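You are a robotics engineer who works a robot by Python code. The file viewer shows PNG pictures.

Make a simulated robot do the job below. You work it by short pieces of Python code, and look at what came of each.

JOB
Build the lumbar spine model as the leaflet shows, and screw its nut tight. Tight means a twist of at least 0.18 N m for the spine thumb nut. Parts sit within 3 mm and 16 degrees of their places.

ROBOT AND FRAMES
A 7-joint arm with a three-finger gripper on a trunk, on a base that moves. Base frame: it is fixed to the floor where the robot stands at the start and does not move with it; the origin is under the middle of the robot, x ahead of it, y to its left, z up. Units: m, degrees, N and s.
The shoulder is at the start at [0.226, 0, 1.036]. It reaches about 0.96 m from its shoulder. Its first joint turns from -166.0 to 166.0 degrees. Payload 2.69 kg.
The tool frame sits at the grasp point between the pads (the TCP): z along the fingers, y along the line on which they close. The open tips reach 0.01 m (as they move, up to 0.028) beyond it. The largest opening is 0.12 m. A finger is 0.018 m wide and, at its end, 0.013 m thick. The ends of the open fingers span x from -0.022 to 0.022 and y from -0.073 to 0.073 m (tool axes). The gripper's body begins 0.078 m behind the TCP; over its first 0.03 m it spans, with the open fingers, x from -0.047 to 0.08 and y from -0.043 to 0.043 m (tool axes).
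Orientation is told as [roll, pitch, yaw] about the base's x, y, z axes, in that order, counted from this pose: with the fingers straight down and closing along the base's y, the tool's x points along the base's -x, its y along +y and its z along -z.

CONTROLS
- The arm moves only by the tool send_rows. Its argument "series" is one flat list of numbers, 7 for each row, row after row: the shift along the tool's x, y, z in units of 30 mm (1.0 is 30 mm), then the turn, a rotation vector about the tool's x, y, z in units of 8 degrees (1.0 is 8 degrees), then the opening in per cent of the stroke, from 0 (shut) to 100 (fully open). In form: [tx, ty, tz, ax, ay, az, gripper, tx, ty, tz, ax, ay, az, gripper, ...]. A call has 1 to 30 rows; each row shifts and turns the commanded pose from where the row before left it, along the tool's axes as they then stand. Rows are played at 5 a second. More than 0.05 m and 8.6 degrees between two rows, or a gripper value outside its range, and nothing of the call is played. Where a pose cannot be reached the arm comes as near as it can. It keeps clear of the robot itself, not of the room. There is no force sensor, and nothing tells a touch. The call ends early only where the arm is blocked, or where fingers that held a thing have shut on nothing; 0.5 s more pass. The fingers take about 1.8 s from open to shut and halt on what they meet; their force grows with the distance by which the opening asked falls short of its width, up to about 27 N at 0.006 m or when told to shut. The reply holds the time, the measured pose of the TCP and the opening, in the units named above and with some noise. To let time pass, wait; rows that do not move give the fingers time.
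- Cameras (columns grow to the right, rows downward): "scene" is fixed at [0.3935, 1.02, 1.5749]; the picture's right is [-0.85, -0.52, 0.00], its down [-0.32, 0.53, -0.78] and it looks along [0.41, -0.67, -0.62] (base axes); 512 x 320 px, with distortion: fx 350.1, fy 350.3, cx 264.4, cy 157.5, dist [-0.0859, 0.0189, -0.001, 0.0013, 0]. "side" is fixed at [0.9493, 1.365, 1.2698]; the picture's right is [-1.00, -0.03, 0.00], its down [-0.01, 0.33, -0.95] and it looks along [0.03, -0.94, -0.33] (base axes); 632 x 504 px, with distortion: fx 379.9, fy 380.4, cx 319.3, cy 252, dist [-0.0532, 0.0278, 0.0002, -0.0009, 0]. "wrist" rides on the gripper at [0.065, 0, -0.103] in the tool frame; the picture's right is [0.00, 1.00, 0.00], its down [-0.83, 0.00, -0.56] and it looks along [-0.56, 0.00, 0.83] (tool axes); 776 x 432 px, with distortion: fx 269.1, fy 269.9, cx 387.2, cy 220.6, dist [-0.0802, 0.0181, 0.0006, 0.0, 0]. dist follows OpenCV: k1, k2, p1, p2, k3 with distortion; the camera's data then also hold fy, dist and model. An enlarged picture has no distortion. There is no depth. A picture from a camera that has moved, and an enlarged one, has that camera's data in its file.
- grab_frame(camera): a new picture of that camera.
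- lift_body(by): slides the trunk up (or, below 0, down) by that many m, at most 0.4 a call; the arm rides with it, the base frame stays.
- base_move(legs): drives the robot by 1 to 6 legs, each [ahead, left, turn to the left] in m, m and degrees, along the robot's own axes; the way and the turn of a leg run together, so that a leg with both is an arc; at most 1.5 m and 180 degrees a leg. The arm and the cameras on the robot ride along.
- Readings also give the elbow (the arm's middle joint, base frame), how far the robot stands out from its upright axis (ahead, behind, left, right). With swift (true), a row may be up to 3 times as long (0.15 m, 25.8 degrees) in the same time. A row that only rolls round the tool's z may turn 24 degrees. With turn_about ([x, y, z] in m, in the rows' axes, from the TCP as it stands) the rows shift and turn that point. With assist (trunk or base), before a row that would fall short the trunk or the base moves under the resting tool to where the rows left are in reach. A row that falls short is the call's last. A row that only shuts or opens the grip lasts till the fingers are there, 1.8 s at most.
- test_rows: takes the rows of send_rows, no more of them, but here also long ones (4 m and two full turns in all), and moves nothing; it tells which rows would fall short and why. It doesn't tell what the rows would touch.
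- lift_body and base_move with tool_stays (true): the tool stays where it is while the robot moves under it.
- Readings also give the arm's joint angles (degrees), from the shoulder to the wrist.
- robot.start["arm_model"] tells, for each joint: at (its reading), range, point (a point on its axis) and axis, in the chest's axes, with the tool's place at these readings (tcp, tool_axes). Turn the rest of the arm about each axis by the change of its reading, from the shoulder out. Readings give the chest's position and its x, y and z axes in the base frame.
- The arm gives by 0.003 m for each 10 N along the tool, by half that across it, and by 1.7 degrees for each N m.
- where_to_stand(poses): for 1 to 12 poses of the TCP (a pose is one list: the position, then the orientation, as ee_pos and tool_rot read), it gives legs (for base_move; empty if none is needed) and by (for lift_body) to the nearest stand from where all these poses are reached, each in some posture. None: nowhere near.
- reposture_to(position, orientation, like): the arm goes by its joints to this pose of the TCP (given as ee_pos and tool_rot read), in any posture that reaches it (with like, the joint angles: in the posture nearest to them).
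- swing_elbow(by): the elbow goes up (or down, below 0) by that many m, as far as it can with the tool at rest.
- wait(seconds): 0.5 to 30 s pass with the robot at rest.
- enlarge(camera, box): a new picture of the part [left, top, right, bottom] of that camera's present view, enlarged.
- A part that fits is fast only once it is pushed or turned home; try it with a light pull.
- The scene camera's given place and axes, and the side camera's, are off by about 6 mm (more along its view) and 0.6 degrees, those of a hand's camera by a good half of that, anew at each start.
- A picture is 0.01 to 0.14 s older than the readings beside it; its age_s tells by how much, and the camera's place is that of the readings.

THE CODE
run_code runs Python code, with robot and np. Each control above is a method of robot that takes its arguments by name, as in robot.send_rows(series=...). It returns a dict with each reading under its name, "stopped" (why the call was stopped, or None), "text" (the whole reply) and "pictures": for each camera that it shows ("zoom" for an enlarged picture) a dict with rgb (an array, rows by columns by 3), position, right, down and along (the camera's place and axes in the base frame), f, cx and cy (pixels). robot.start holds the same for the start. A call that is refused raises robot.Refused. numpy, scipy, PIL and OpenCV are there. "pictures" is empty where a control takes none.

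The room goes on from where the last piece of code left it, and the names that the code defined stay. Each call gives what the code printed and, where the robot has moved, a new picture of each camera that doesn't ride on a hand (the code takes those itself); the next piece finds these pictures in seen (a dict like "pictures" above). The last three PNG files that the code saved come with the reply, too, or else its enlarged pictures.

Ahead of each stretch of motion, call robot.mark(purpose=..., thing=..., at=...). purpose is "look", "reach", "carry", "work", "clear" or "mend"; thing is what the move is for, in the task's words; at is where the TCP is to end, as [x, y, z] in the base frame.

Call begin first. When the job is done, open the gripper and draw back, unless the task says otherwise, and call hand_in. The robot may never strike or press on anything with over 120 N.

Request:
begin()

```text
The code runs in /workdir/runs/start0.
time_s: 0.0
ee_pos: [0.5095, -0.1381, 1.0467]
tool_rot: [0.0, 0.0, 0.0]
opening: 0.12
joint angles: [94.3, 108.3, -56.0, 123.9, -54.8, 105.4, -139.8]
elbow: [0.2286, -0.337, 1.1689]
trunk travel left (down, up): [-0.613, 0.0]
robot x, y, heading: [-0.0002, -0.0021, -0.4]
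stands out: [0.561, 0.306, 0.306, 0.413]
chest position: [0.126, 0.0004, 1.0364]
chest axes: [[1.0, 0.0, 0.0], [0.0, 1.0, 0.0], [0.0, 0.0, 1.0]]
at 0 s; pictures: scene, side
```

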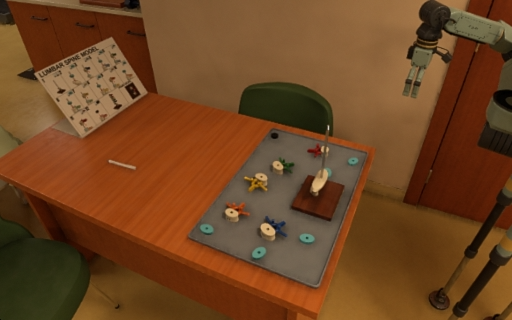

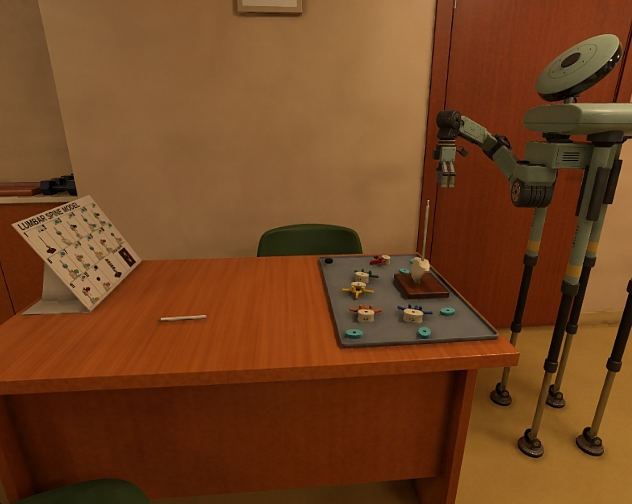

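```python
from PIL import Image
import cv2
print({k:v for k,v in robot.start.items() if k not in('pictures','text')})
def save(p,name):
    Image.fromarray(p['rgb']).save(name)
r=robot.enlarge(camera='scene',box=[28,30,156,142]); save(r['pictures']['zoom'],'a.png')
print(r['text'],{k:v for k,v in r['pictures']['zoom'].items() if k!='rgb'}, r['pictures']['zoom']['rgb'].shape)
r=robot.enlarge(camera='side',box=[5,188,150,318]); save(r['pictures']['zoom'],'b.png')
r=robot.enlarge(camera='scene',box=[180,115,380,295]); save(r['pictures']['zoom'],'c.png')
```

```text
{'stopped': None, 'time_s': 0.0, 'ee_pos': [0.5095, -0.1381, 1.0467], 'tool_rot': [0.0, 0.0, 0.0], 'opening': 0.12, 'joint angles': [94.3, 108.3, -56.0, 123.9, -54.8, 105.4, -139.8], 'elbow': [0.2286, -0.337, 1.1689], 'trunk travel left (down, up)': [-0.613, 0.0], 'robot x, y, heading': [-0.0002, -0.0021, -0.4], 'stands out': [0.561, 0.306, 0.306, 0.413], 'chest position': [0.126, 0.0004, 1.0364], 'chest axes': [[1.0, 0.0, 0.0], [0.0, 1.0, 0.0], [0.0, 0.0, 1.0]], 'arm_model': {'at': [94.27, 108.29, -56.04, 123.9, -54.76, 105.38, -139.81], 'range': [[-164.0, 164.0], [-66.0, 124.0], [-147.0, 147.0], [2.0, 147.0], [-164.0, 164.0], [-115.0, 115.0], [-172.0, 172.0]], 'point': [[0.1, 0.0, 0.1], [0.1, 0.0, 0.0], [0.0924, -0.1023, 0.0339], [0.1042, -0.3369, 0.1317], [0.2035, -0.2907, 0.1819], [0.3839, -0.1385, 0.2468], [0.3839, -0.1385, 0.1768]], 'axis': [[0.0, 0.0, -1.0], [-0.9972, 0.0745, 0.0], [-0.0708, -0.9469, 0.3138], [-0.5377, 0.3012, 0.7875], [0.7368, 0.6219, 0.2652], [-0.645, 0.7642, 0.0001], [0.0, 0.0001, -1.0]], 'slides': [False, False, False, False, False, False, False], 'tcp': [0.3839, -0.1385, 0.0114], 'tool_axes': [[-1.0, 0.0004, 0.0], [0.0004, 1.0, 0.0001], [0.0, 0.0001, -1.0]]}}
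2.71 times; it has an f, cx and cy of its own {'position': array([0.3935, 1.02  , 1.5749]), 'right': array([-0.8542, -0.52  ,  0.    ]), 'down': array([-0.323 ,  0.5307, -0.7836]), 'along': array([ 0.4075, -0.6694, -0.6212]), 'f': 948.2, 'cx': 741.2, 'cy': 362.1, 'age_s': 0.116} (320, 512, 3)
at 0 s; pictures: a.png, b.png, c.png
```

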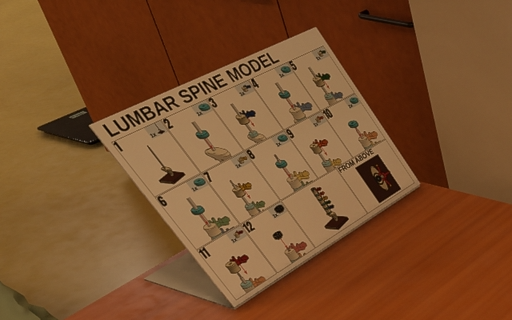

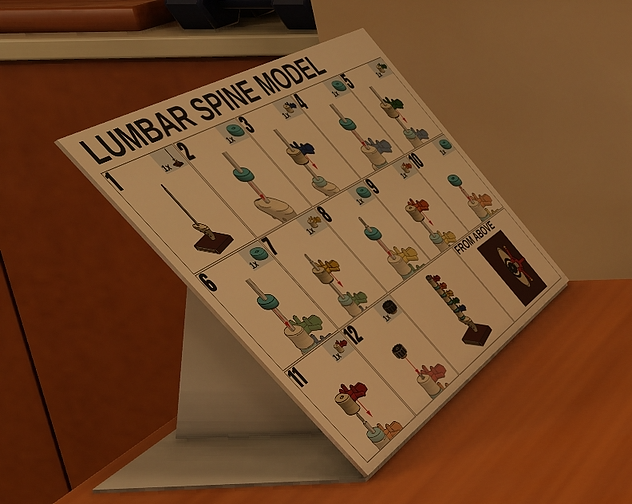

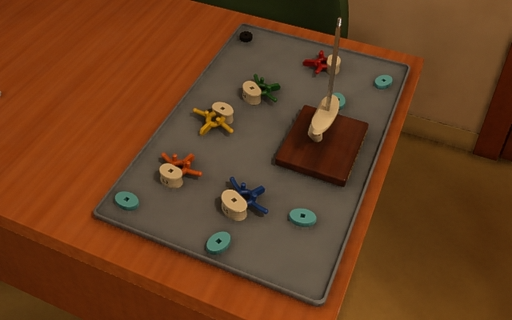

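```python
def zoom(cam,cx,cy,k=6):
    W,H={'scene':(512,320),'side':(632,504),'wrist':(776,432)}[cam]
    w,h=W/k/2,H/k/2
    r=robot.enlarge(camera=cam,box=[cx-w,cy-h,cx+w,cy+h]); p=r['pictures']['zoom']; return p
def up(p,name,s=2):
    im=Image.fromarray(p['rgb']); im.resize((int(im.width*s),int(im.height*s)),Image.LANCZOS).save(name)
z1=zoom('side',62,238);z2=zoom('side',92,232);z3=zoom('side',92,275)
up(z1,'a.png');up(z2,'b.png');up(z3,'c.png')
print({k:v for k,v in z1.items() if k!='rgb'})
```

```text
{'position': array([0.9493, 1.365 , 1.2698]), 'right': array([-0.9995, -0.0331,  0.    ]), 'down': array([-0.0108,  0.3256, -0.9455]), 'along': array([ 0.0313, -0.9449, -0.3257]), 'f': 2187.1, 'cx': 1824.1, 'cy': 334.9, 'age_s': 0.113}
at 0 s; pictures: a.png, b.png, c.png
```

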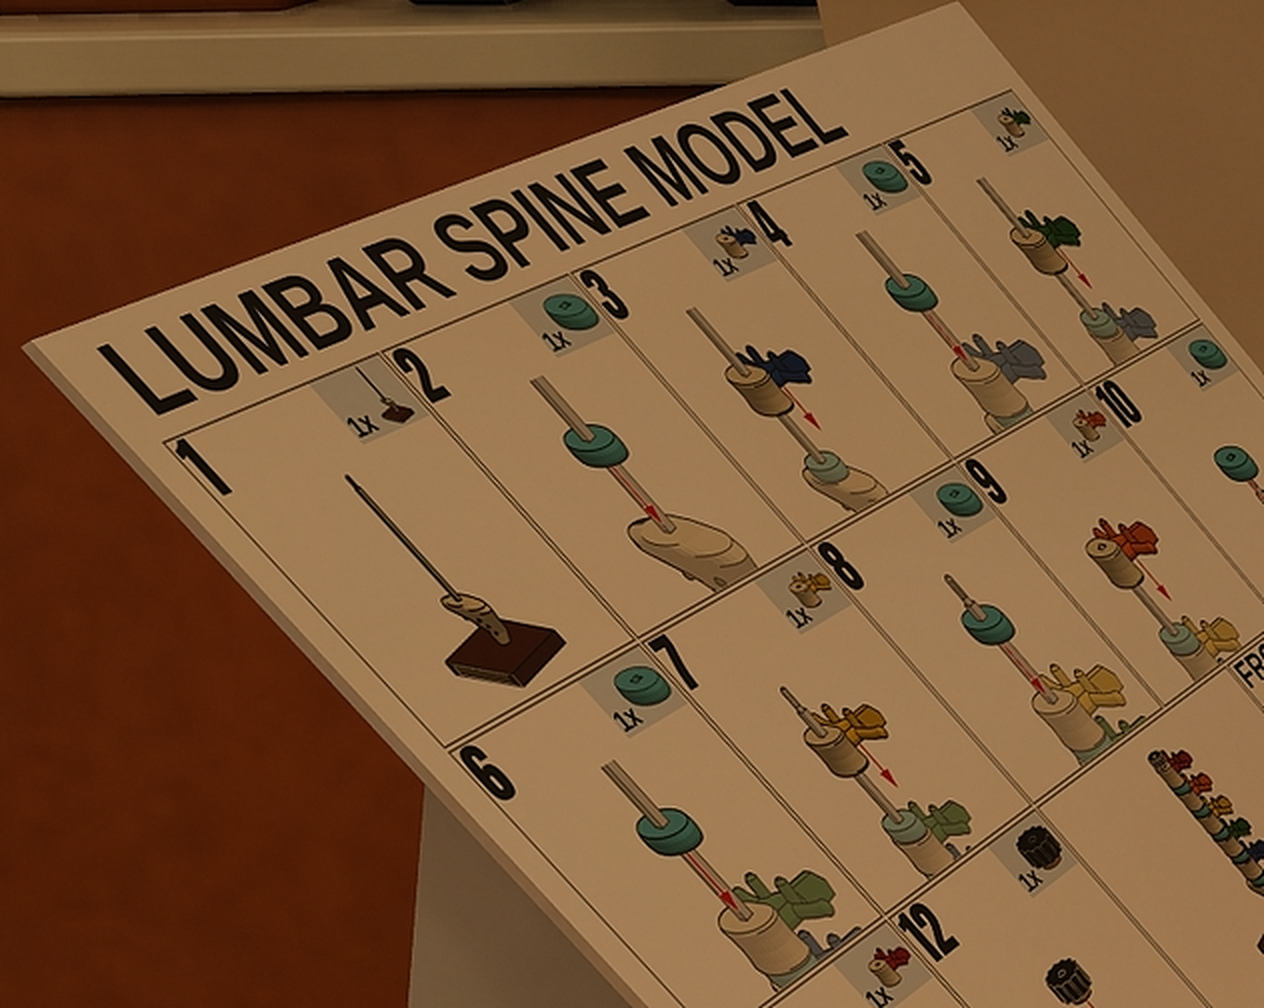

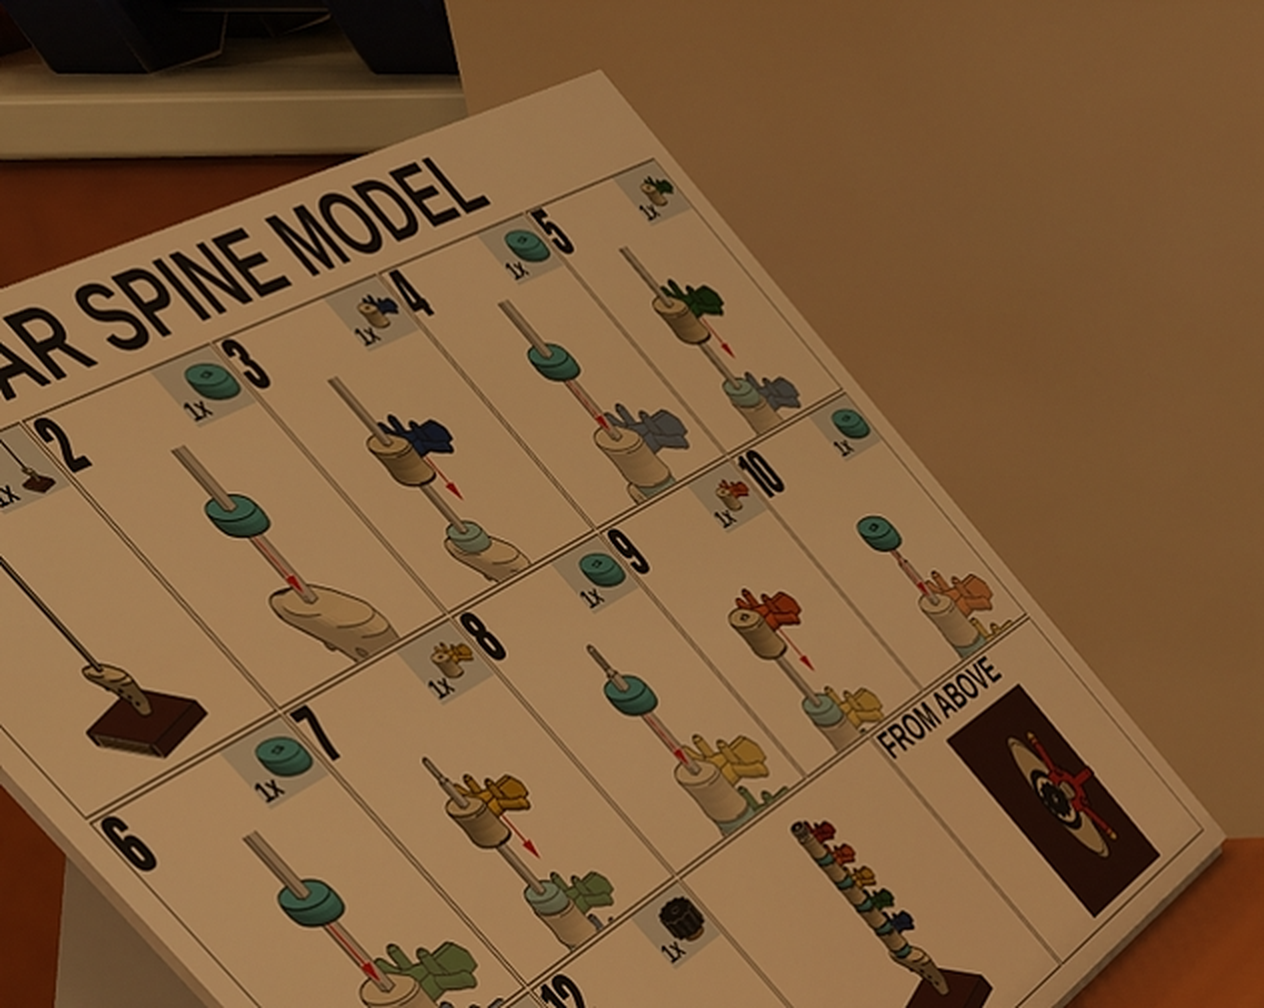

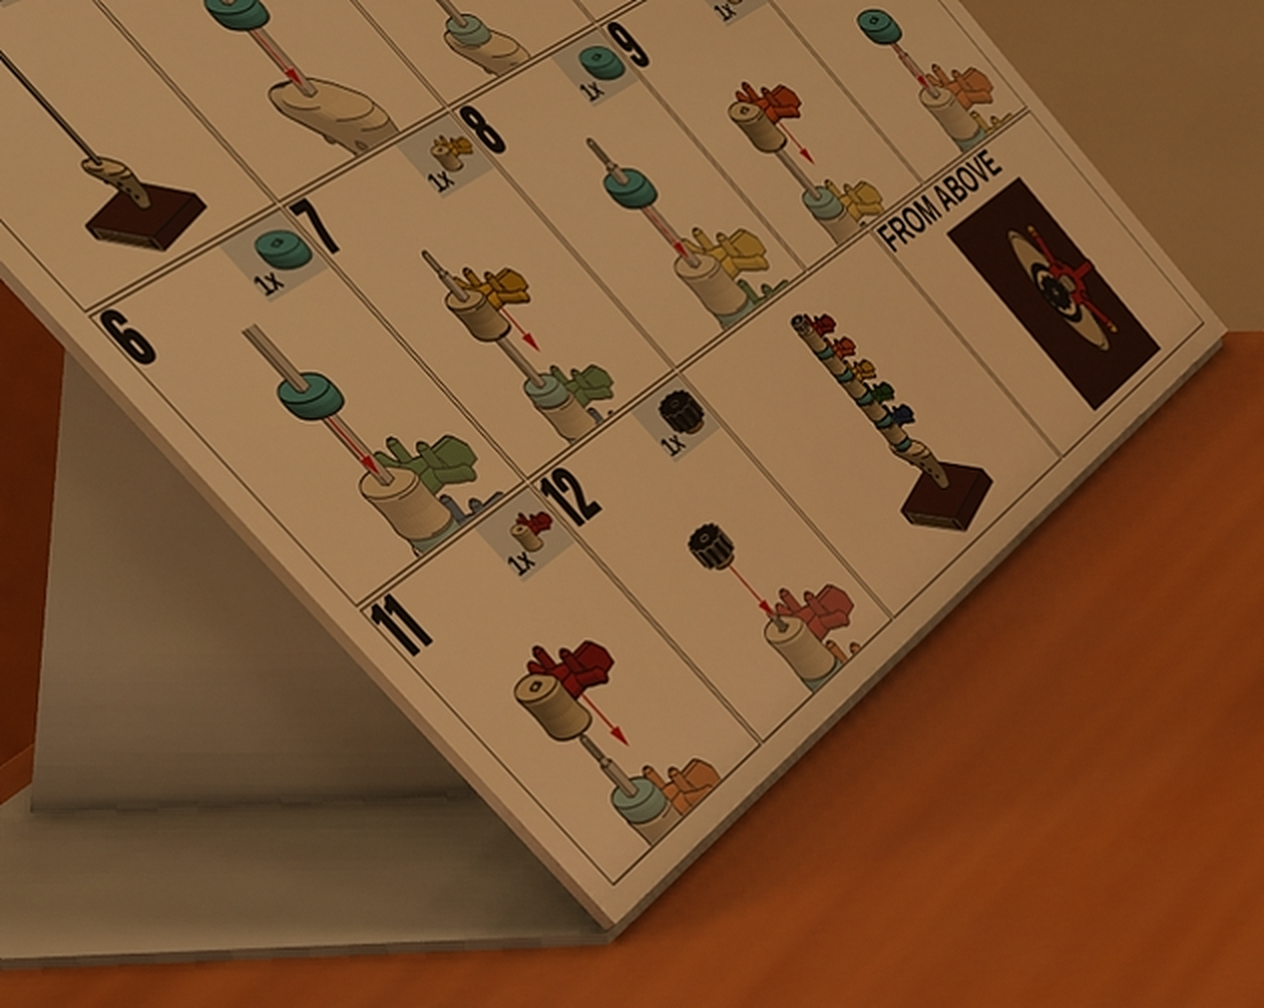

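```python
def K_of(p):
    return np.array([[p['f'],0,p['cx']],[0,p.get('fy',p['f']),p['cy']],[0,0,1.]])
def mosaic_rect(zs, corners_norm, W,H):
    # corners_norm in normalized camera coordinates
    Hm=cv2.getPerspectiveTransform(np.float32([[0,0],[W,0],[W,H],[0,H]]),np.float32(corners_norm))
    acc=np.zeros((H,W,3));wt=np.zeros((H,W,1))
    for z in zs:
        M=K_of(z)@Hm
        im=cv2.warpPerspective(z['rgb'].astype(np.float32),M,(W,H),flags=cv2.INTER_CUBIC|cv2.WARP_INVERSE_MAP)
        m=np.zeros(z['rgb'].shape[:2],np.float32);m[4:-4,4:-4]=1
        m=cv2.warpPerspective(m,M,(W,H),flags=cv2.INTER_LINEAR|cv2.WARP_INVERSE_MAP)[...,None]
        acc+=im*m;wt+=m
    return np.clip(acc/np.maximum(wt,1e-6)*1.4,0,255).astype(np.uint8)
def nrm(z,u,v): return [(u-z['cx'])/z['f'],(v-z['cy'])/z['f']]
c=[nrm(z1,35/2,340/2),nrm(z1,958/2,2/2),nrm(z3,1226/2,332/2),nrm(z3,617/2,922/2)]
im=mosaic_rect([z1,z2,z3],c,1680,1200)
Image.fromarray(im).save('a.png')
s1=zoom('scene',75,75);s2=zoom('scene',105,65);s3=zoom('scene',108,105); s4=zoom('scene',85,112)
up(s3,'b.png',2.5);up(s1,'c.png',2.5)
```

```text
at 0 s; pictures: a.png, b.png, c.png
```

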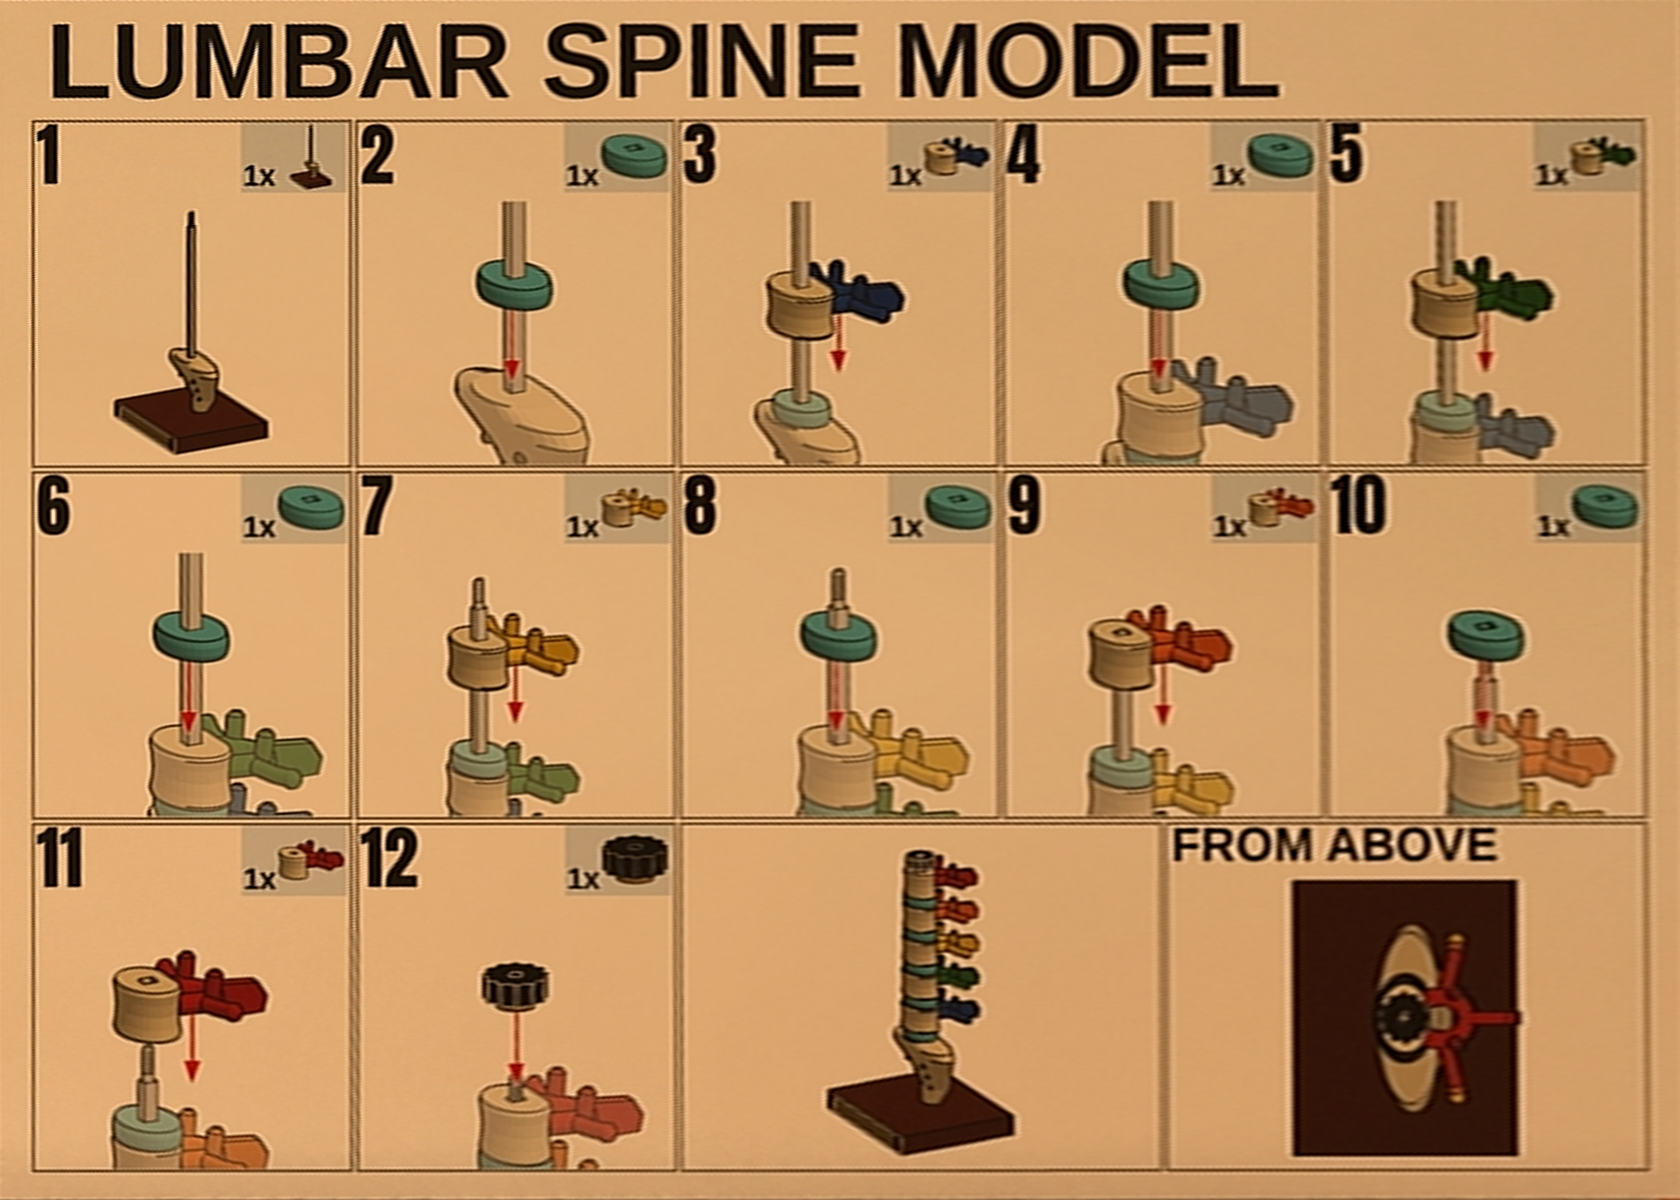

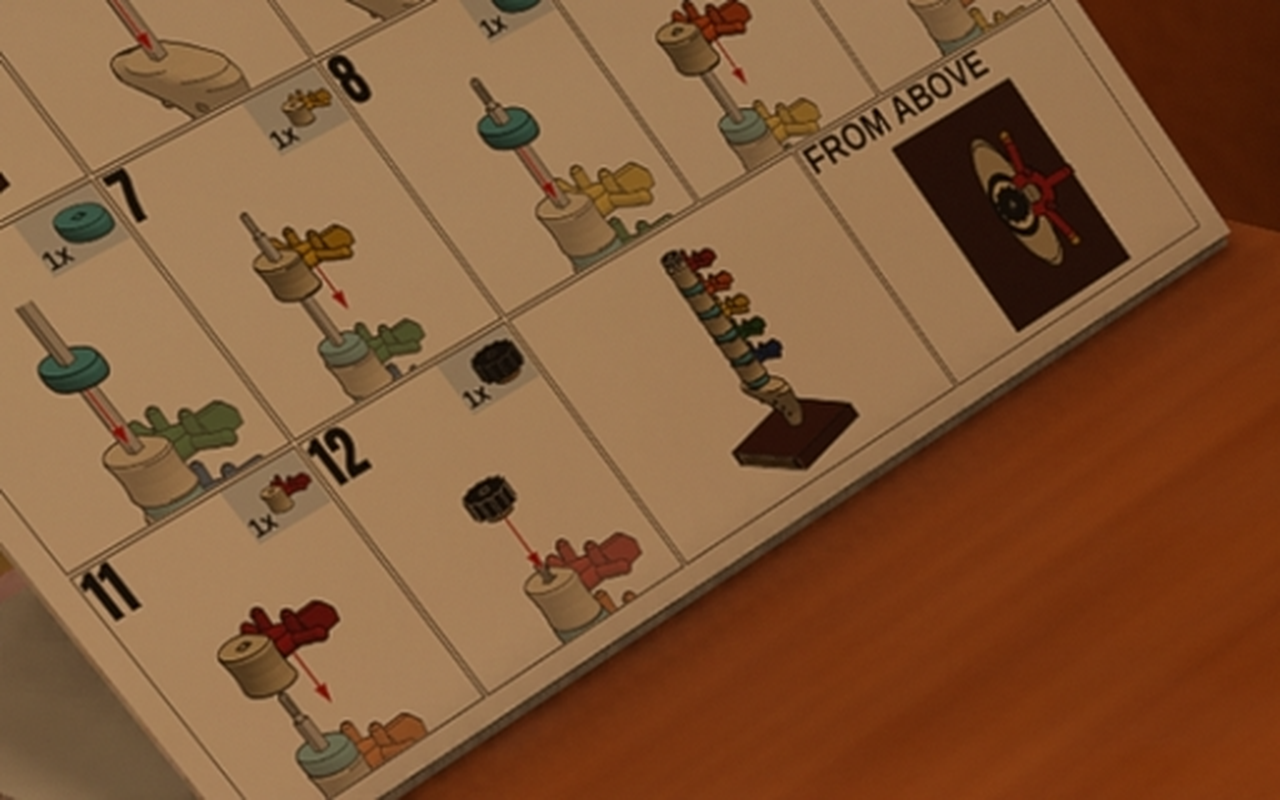

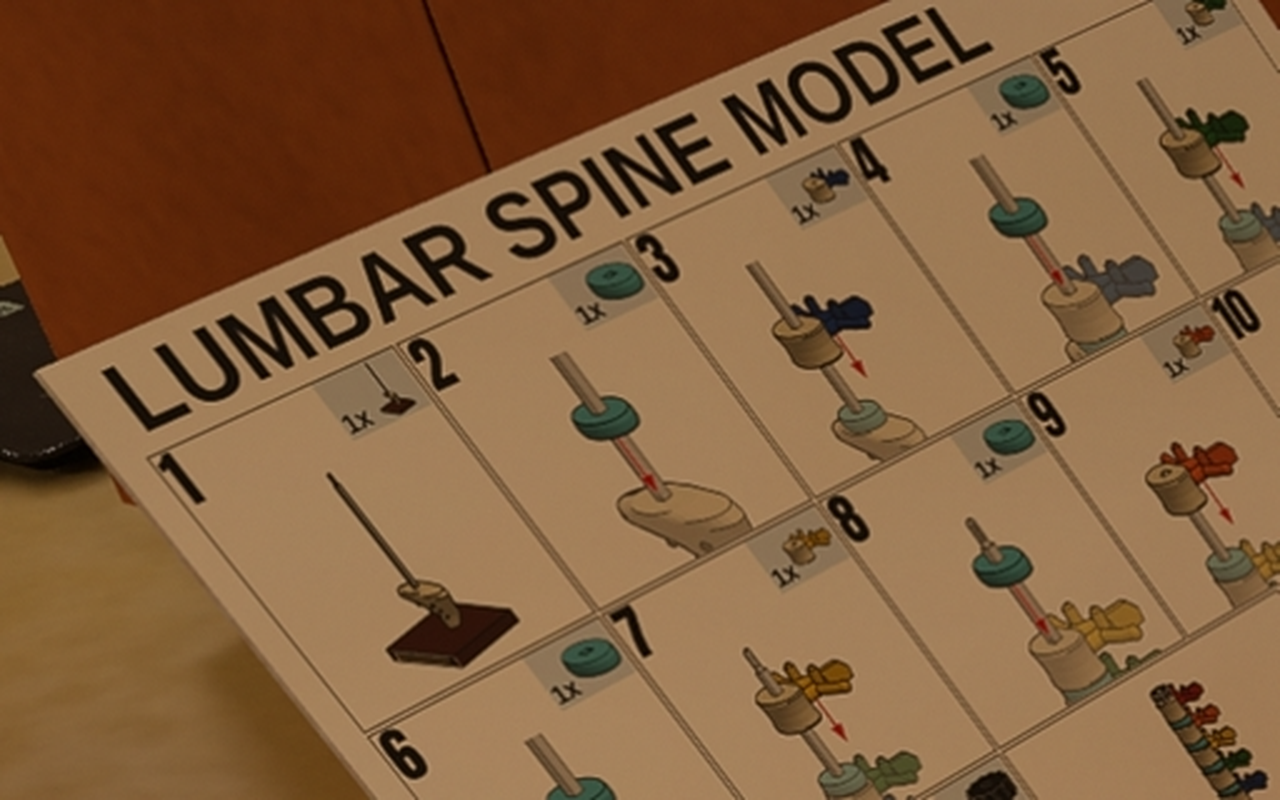

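```python
st_side=zoom('side',422,265); up(st_side,'a.png',2)
st_sc=zoom('scene',319,195); up(st_sc,'b.png',2.5)
st_side2=zoom('side',422,232); up(st_side2,'c.png',2)
```

```text
at 0 s; pictures: a.png, b.png, c.png
```

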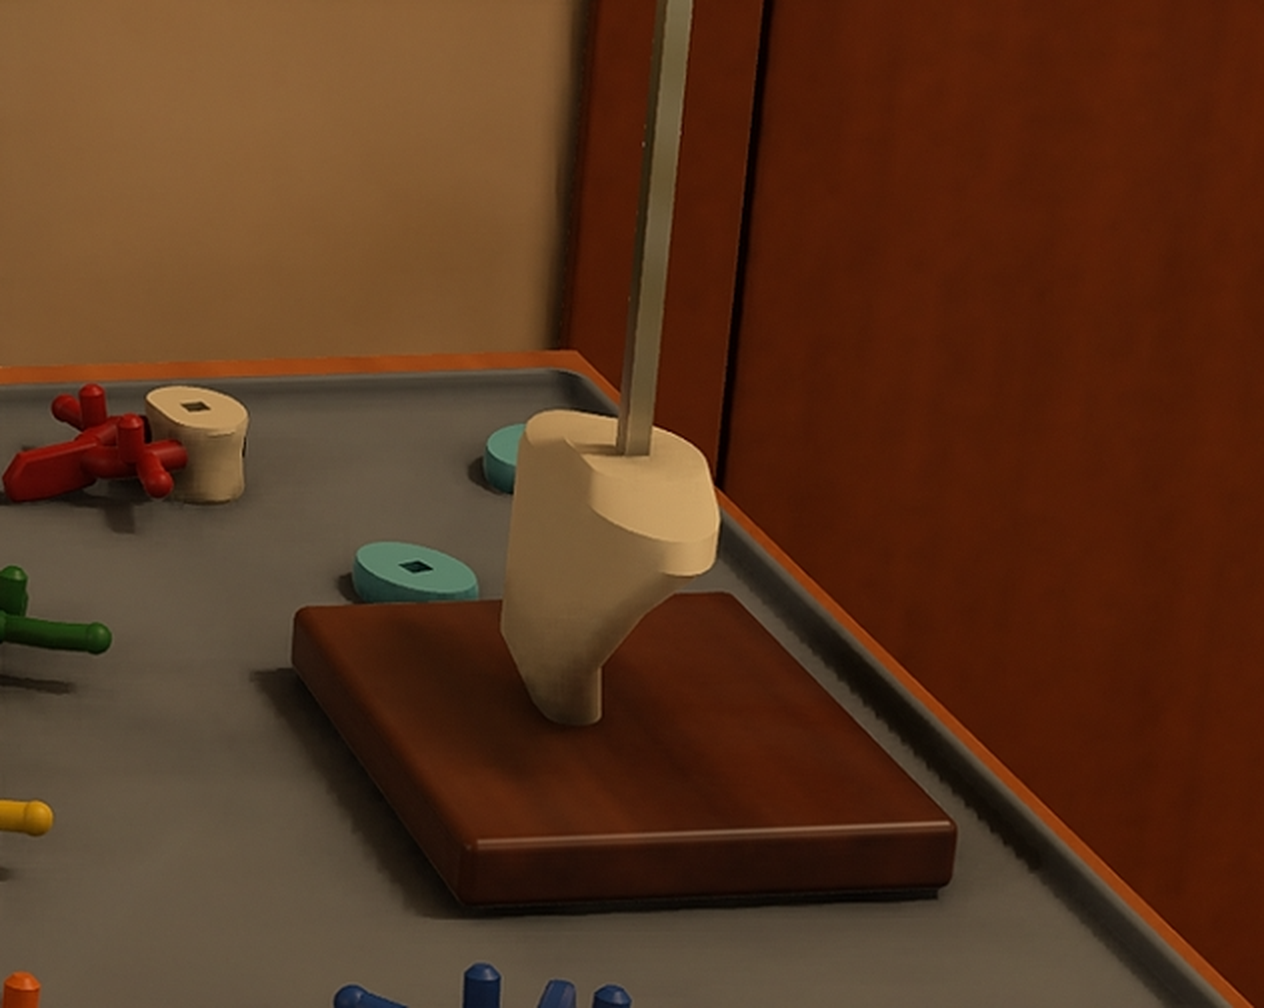

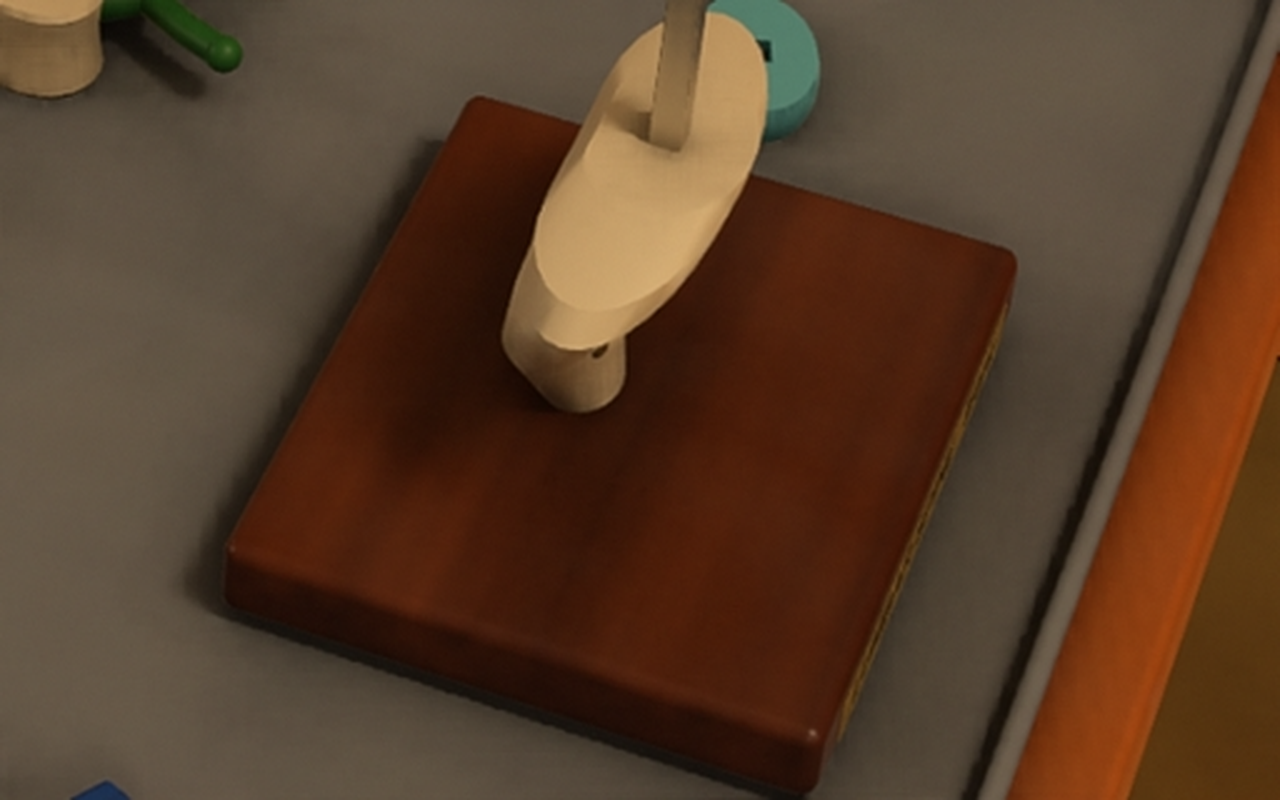

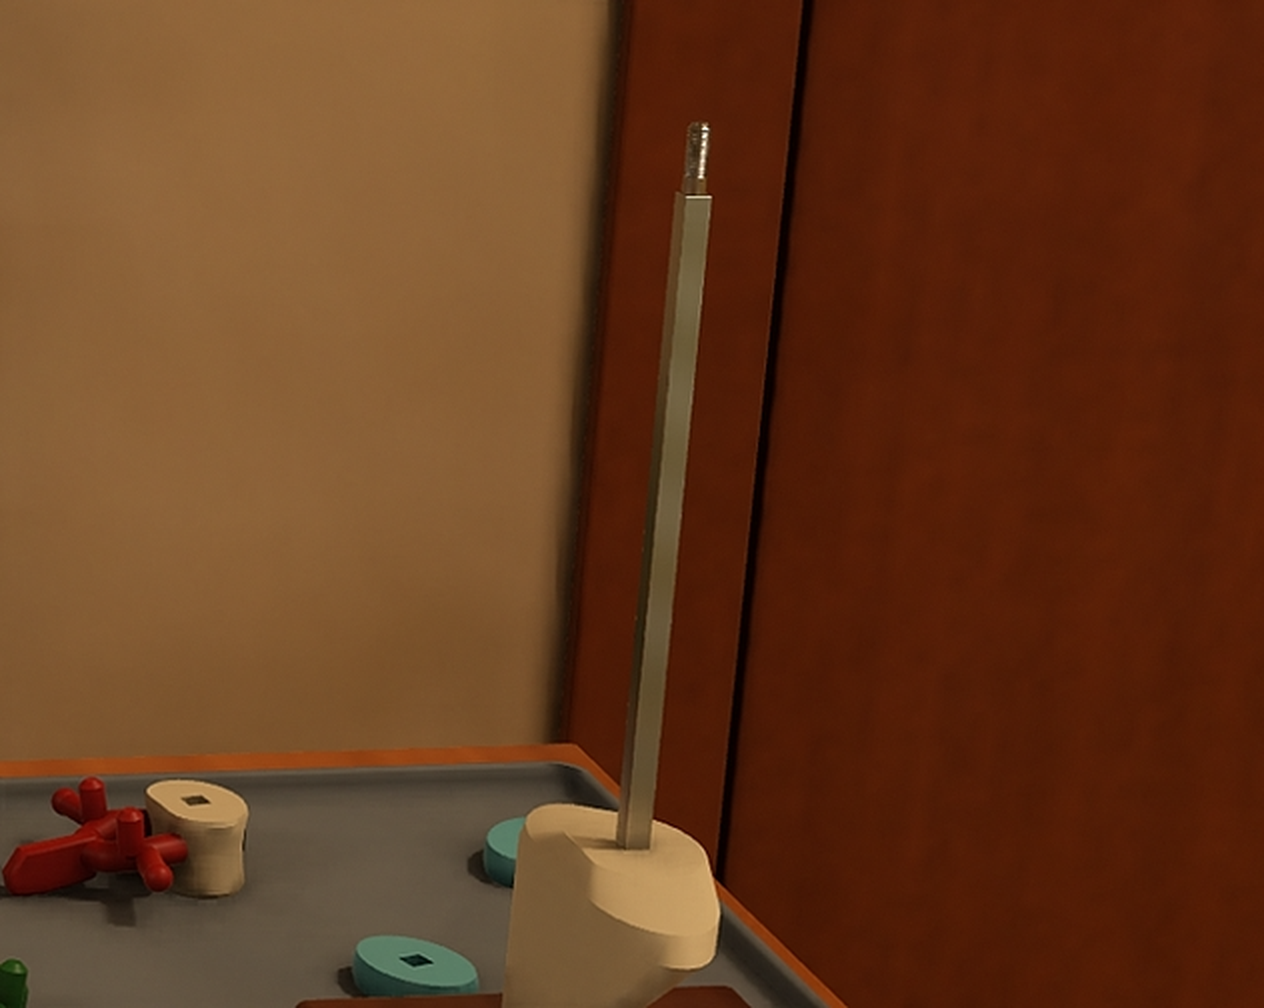

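```python
r=robot.grab_frame(camera='wrist'); w0=r['pictures']['wrist']; up(w0,'a.png',2)
print({k:v for k,v in w0.items() if k!='rgb'}); print(r['text'])
pa=zoom('side',390,315); up(pa,'b.png',2)
pb=zoom('side',365,275); up(pb,'c.png',2)
```

```text
{'position': array([ 0.4457, -0.1399,  1.1521]), 'right': array([-3.6e-03,  1.0e+00,  6.0e-04]), 'down': array([0.8309, 0.0026, 0.5563]), 'along': array([ 0.5563,  0.0025, -0.8309]), 'f': 269.1, 'cx': 387.2, 'cy': 220.6, 'fy': 269.9, 'dist': array([-0.0802,  0.0181,  0.0006,  0.    ,  0.    ]), 'model': 'radial', 'age_s': 0.085}
taken
at 0 s; pictures: a.png, b.png, c.png
```

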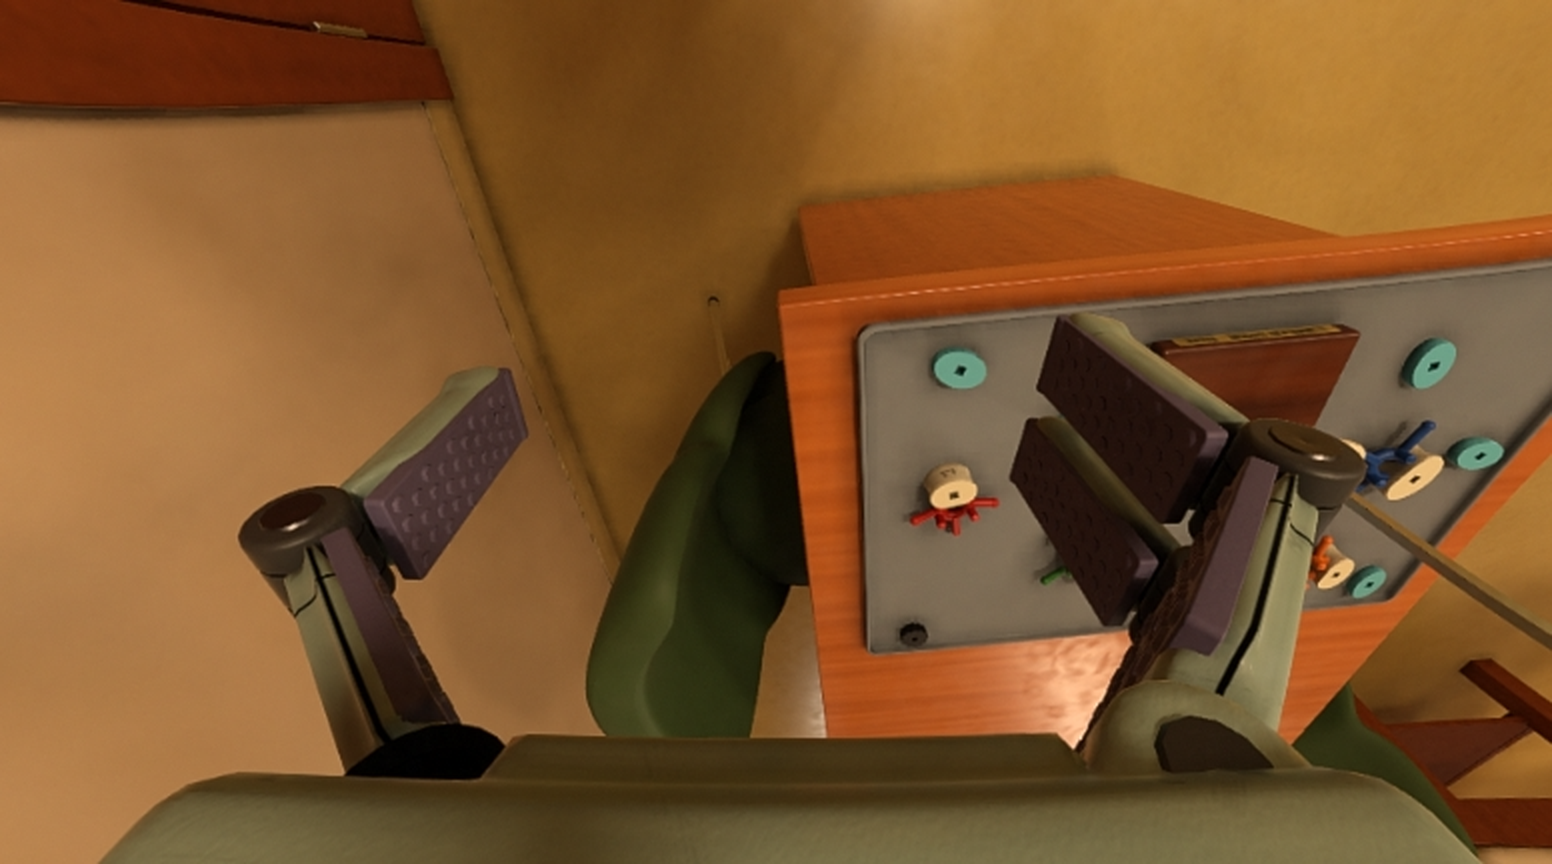

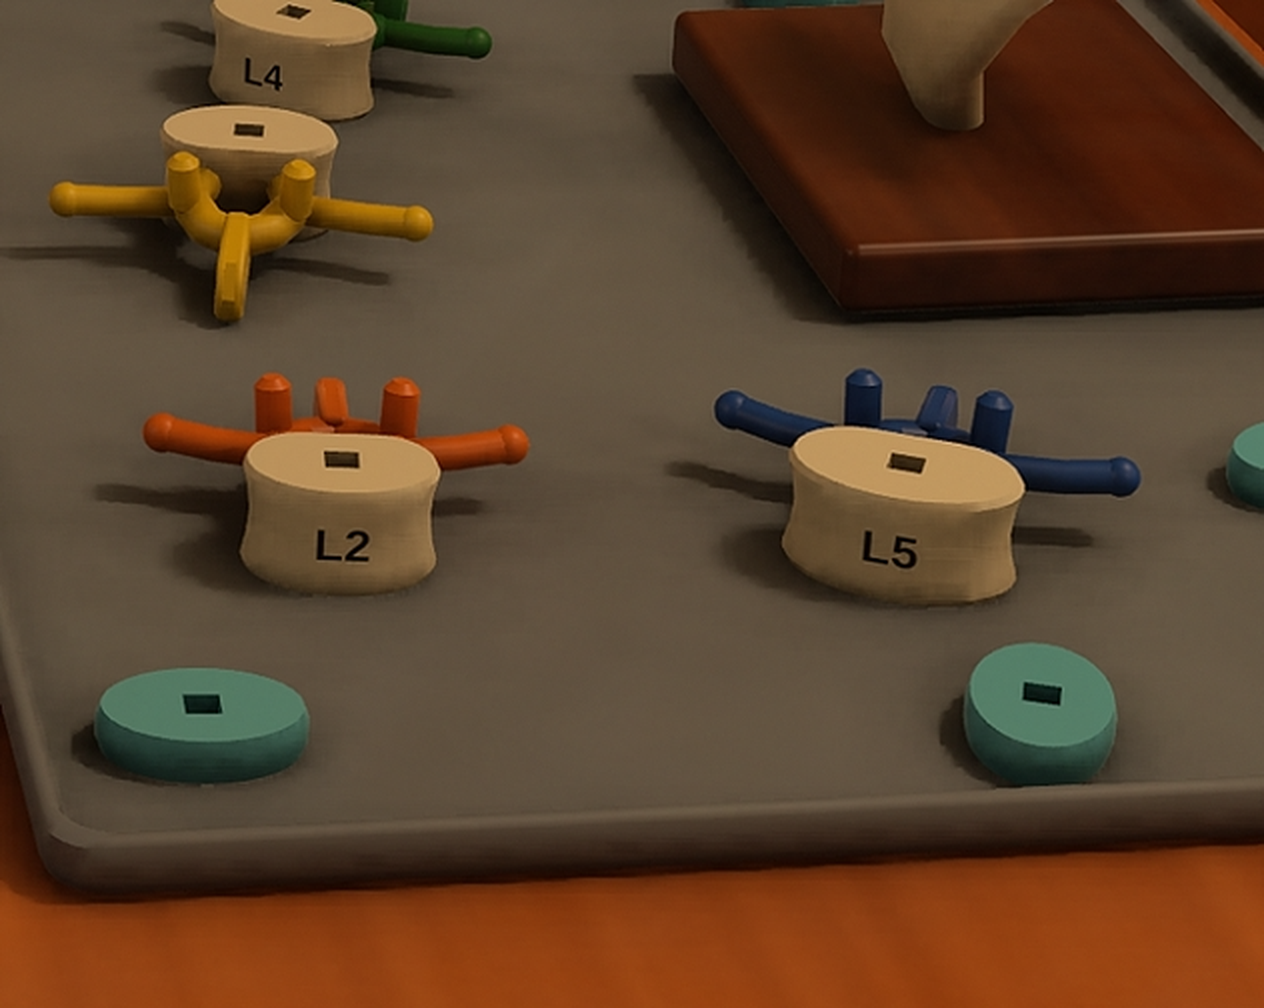

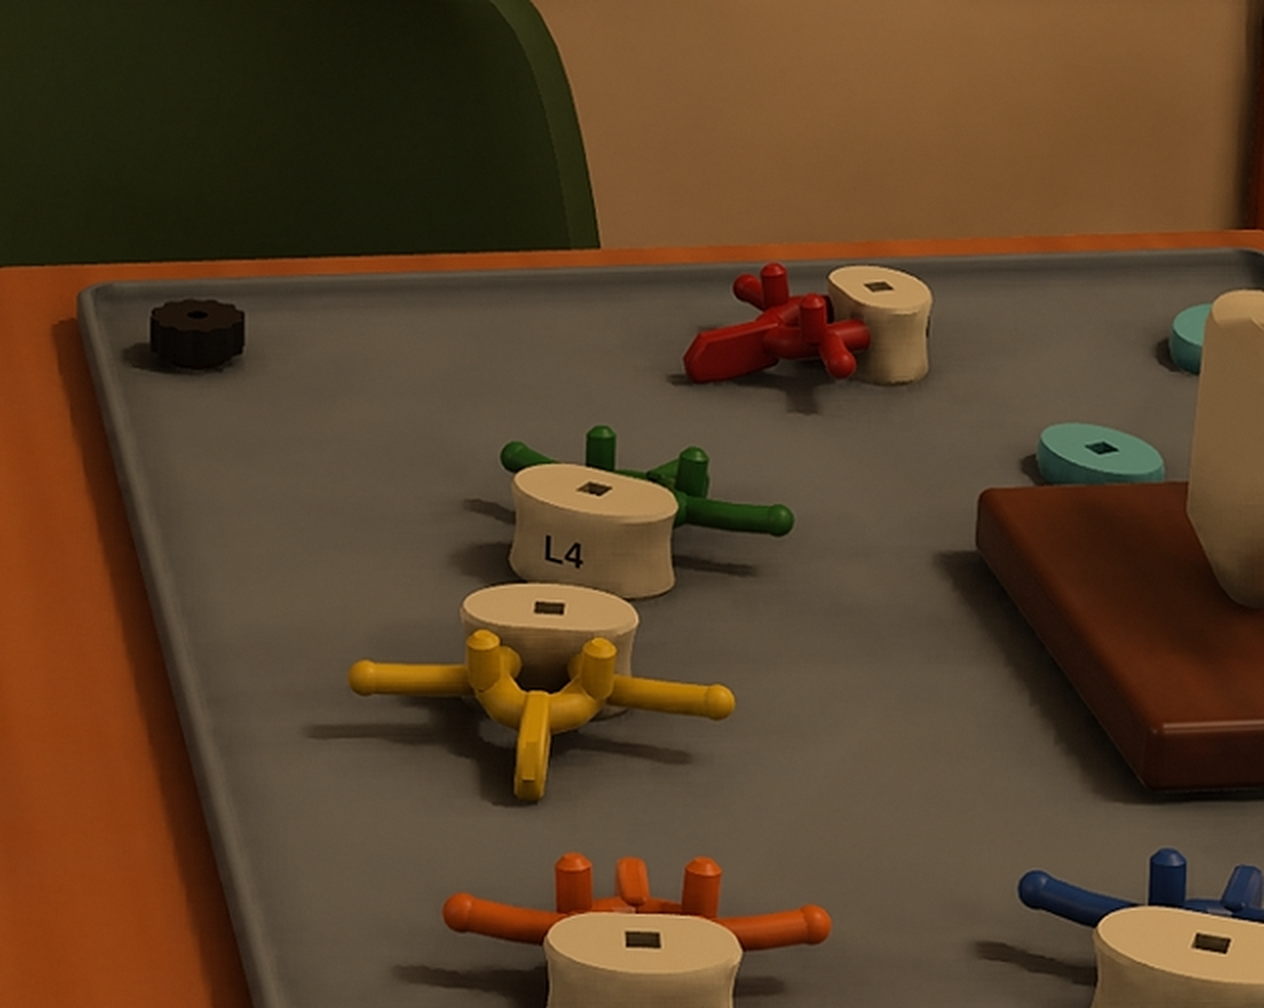

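```python
from scipy.spatial.transform import Rotation as Rot
from scipy.optimize import least_squares
S0=robot.start['pictures']
print({c:{k:v for k,v in S0[c].items() if k!='rgb'} for c in S0})
def Rc(p):
    R=np.array([p['right'],p['down'],p['along']],float).T
    u,s,vt=np.linalg.svd(R); return u@vt
def norm_pt(p,u,v):
    if 'dist' in p and p['dist'] is not None:
        return cv2.undistortPoints(np.array([[[u,v]]],float),K_of(p),np.array(p['dist'],float))[0,0]
    return np.array([(u-p['cx'])/p['f'],(v-p['cy'])/p['f']])
def ray(p,u,v):
    n=norm_pt(p,u,v); d=Rc(p)@np.array([n[0],n[1],1]); return np.array(p['position'],float),d/np.linalg.norm(d)
def tri(rays):
    A=np.zeros((3,3));b=np.zeros(3)
    for o,d in rays:
        M=np.eye(3)-np.outer(d,d);A+=M;b+=M@o
    X=np.linalg.solve(A,b); return X,[np.linalg.norm(np.cross(X-o,d)) for o,d in rays]
def proj(p,X):
    X=np.atleast_2d(X); c=(X-p['position'])@Rc(p)
    if 'dist' in p:
        return cv2.projectPoints(c.astype(float),np.zeros(3),np.zeros(3),K_of(p),np.array(p['dist'],float))[0][:,0]
    return np.c_[c[:,0]/c[:,2]*p['f']+p['cx'],c[:,1]/c[:,2]*p['f']+p['cy']]
def onz(p,u,v,z):
    o,d=ray(p,u,v); return o+d*(z-o[2])/d[2]
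np.set_printoptions(precision=4,suppress=True,linewidth=150)
px={'dA':((207,228.5),(353.5,332)),'dB':((259,252),(424,331)),'dC':((307,237.5),(448,310)),'dD':((328,172),(404,270)),
'blue':((267.5,230),(413,311.5)),'orange':((231,212),(366,311.5)),'yellow':((261,177),(358,284)),'green':((277,164.5),(362,273.5)),'red':((325,147.5),(385.5,257)),'nut':((274.5,134),(329,259)),'tip':((328,125.5),(427.5,200.5))}
for k,(a,b) in px.items():
    print(k,*tri([ray(S0['scene'],*a),ray(S0['side'],*b)]))
q1=zoom('scene',235,228);q2=zoom('scene',283,240);q3=zoom('scene',330,155);q4=zoom('scene',268,172)
up(q1,'a.png',2.5);up(q2,'b.png',2.5);up(q3,'c.png',2.5)
```

```text
{'scene': {'position': array([0.3935, 1.02  , 1.5749]), 'right': array([-0.8542, -0.52  ,  0.    ]), 'down': array([-0.323 ,  0.5307, -0.7836]), 'along': array([ 0.4075, -0.6694, -0.6212]), 'f': 350.1, 'cx': 264.4, 'cy': 157.5, 'fy': 350.3, 'dist': array([-0.0859,  0.0189, -0.001 ,  0.0013,  0.    ]), 'model': 'radial', 'age_s': 0.116}, 'wrist': {'position': array([ 0.4457, -0.1399,  1.1521]), 'right': array([-3.6e-03,  1.0e+00,  6.0e-04]), 'down': array([0.8309, 0.0026, 0.5563]), 'along': array([ 0.5563,  0.0025, -0.8309]), 'f': 269.1, 'cx': 387.2, 'cy': 220.6, 'fy': 269.9, 'dist': array([-0.0802,  0.0181,  0.0006,  0.    ,  0.    ]), 'model': 'radial', 'age_s': 0.085}, 'side': {'position': array([0.9493, 1.365 , 1.2698]), 'right': array([-0.9995, -0.0331,  0.    ]), 'down': array([-0.0108,  0.3256, -0.9455]), 'along': array([ 0.0313, -0.9449, -0.3257]), 'f': 379.9, 'cx': 319.3, 'cy': 252.0, 'fy': 380.4, 'dist': array([-0.0532,  0.0278,  0.0002, -0.0009,  0.    ]), 'model': 'radial', 'age_s': 0.113}}
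dA [0.8908 0.5305 0.7709] [np.float64(0.0005616087282890084), np.float64(0.0005616087282889656)]
dB [0.7136 0.523  0.7727] [np.float64(0.0002667108736784587), np.float64(0.00026671087367845003)]
dC [0.6215 0.4101 0.7742] [np.float64(0.000719242212293904), np.float64(0.0007192422122938636)]
dD [0.6887 0.1042 0.7697] [np.float64(0.0016569176661288315), np.float64(0.001656917666128867)]
blue [0.728  0.4543 0.7897] [np.float64(0.001389000434532299), np.float64(0.0013890004345321508)]
orange [0.8552 0.4549 0.7905] [np.float64(0.0011722455185810964), np.float64(0.001172245518580943)]
yellow [0.8643 0.2685 0.7874] [np.float64(0.000314503635573614), np.float64(0.0003145036355737899)]
green [0.847  0.189  0.7918] [np.float64(0.0017155598376267728), np.float64(0.0017155598376270326)]
red [0.7448 0.0025 0.7854] [np.float64(0.0029573668399366614), np.float64(0.002957366839936569)]
nut [0.9584 0.0131 0.7778] [np.float64(0.001863126264196424), np.float64(0.001863126264196513)]
tip [0.6636 0.2403 1.0479] [np.float64(0.00014403272201343577), np.float64(0.00014403272201345886)]
at 0 s; pictures: a.png, b.png, c.png
```

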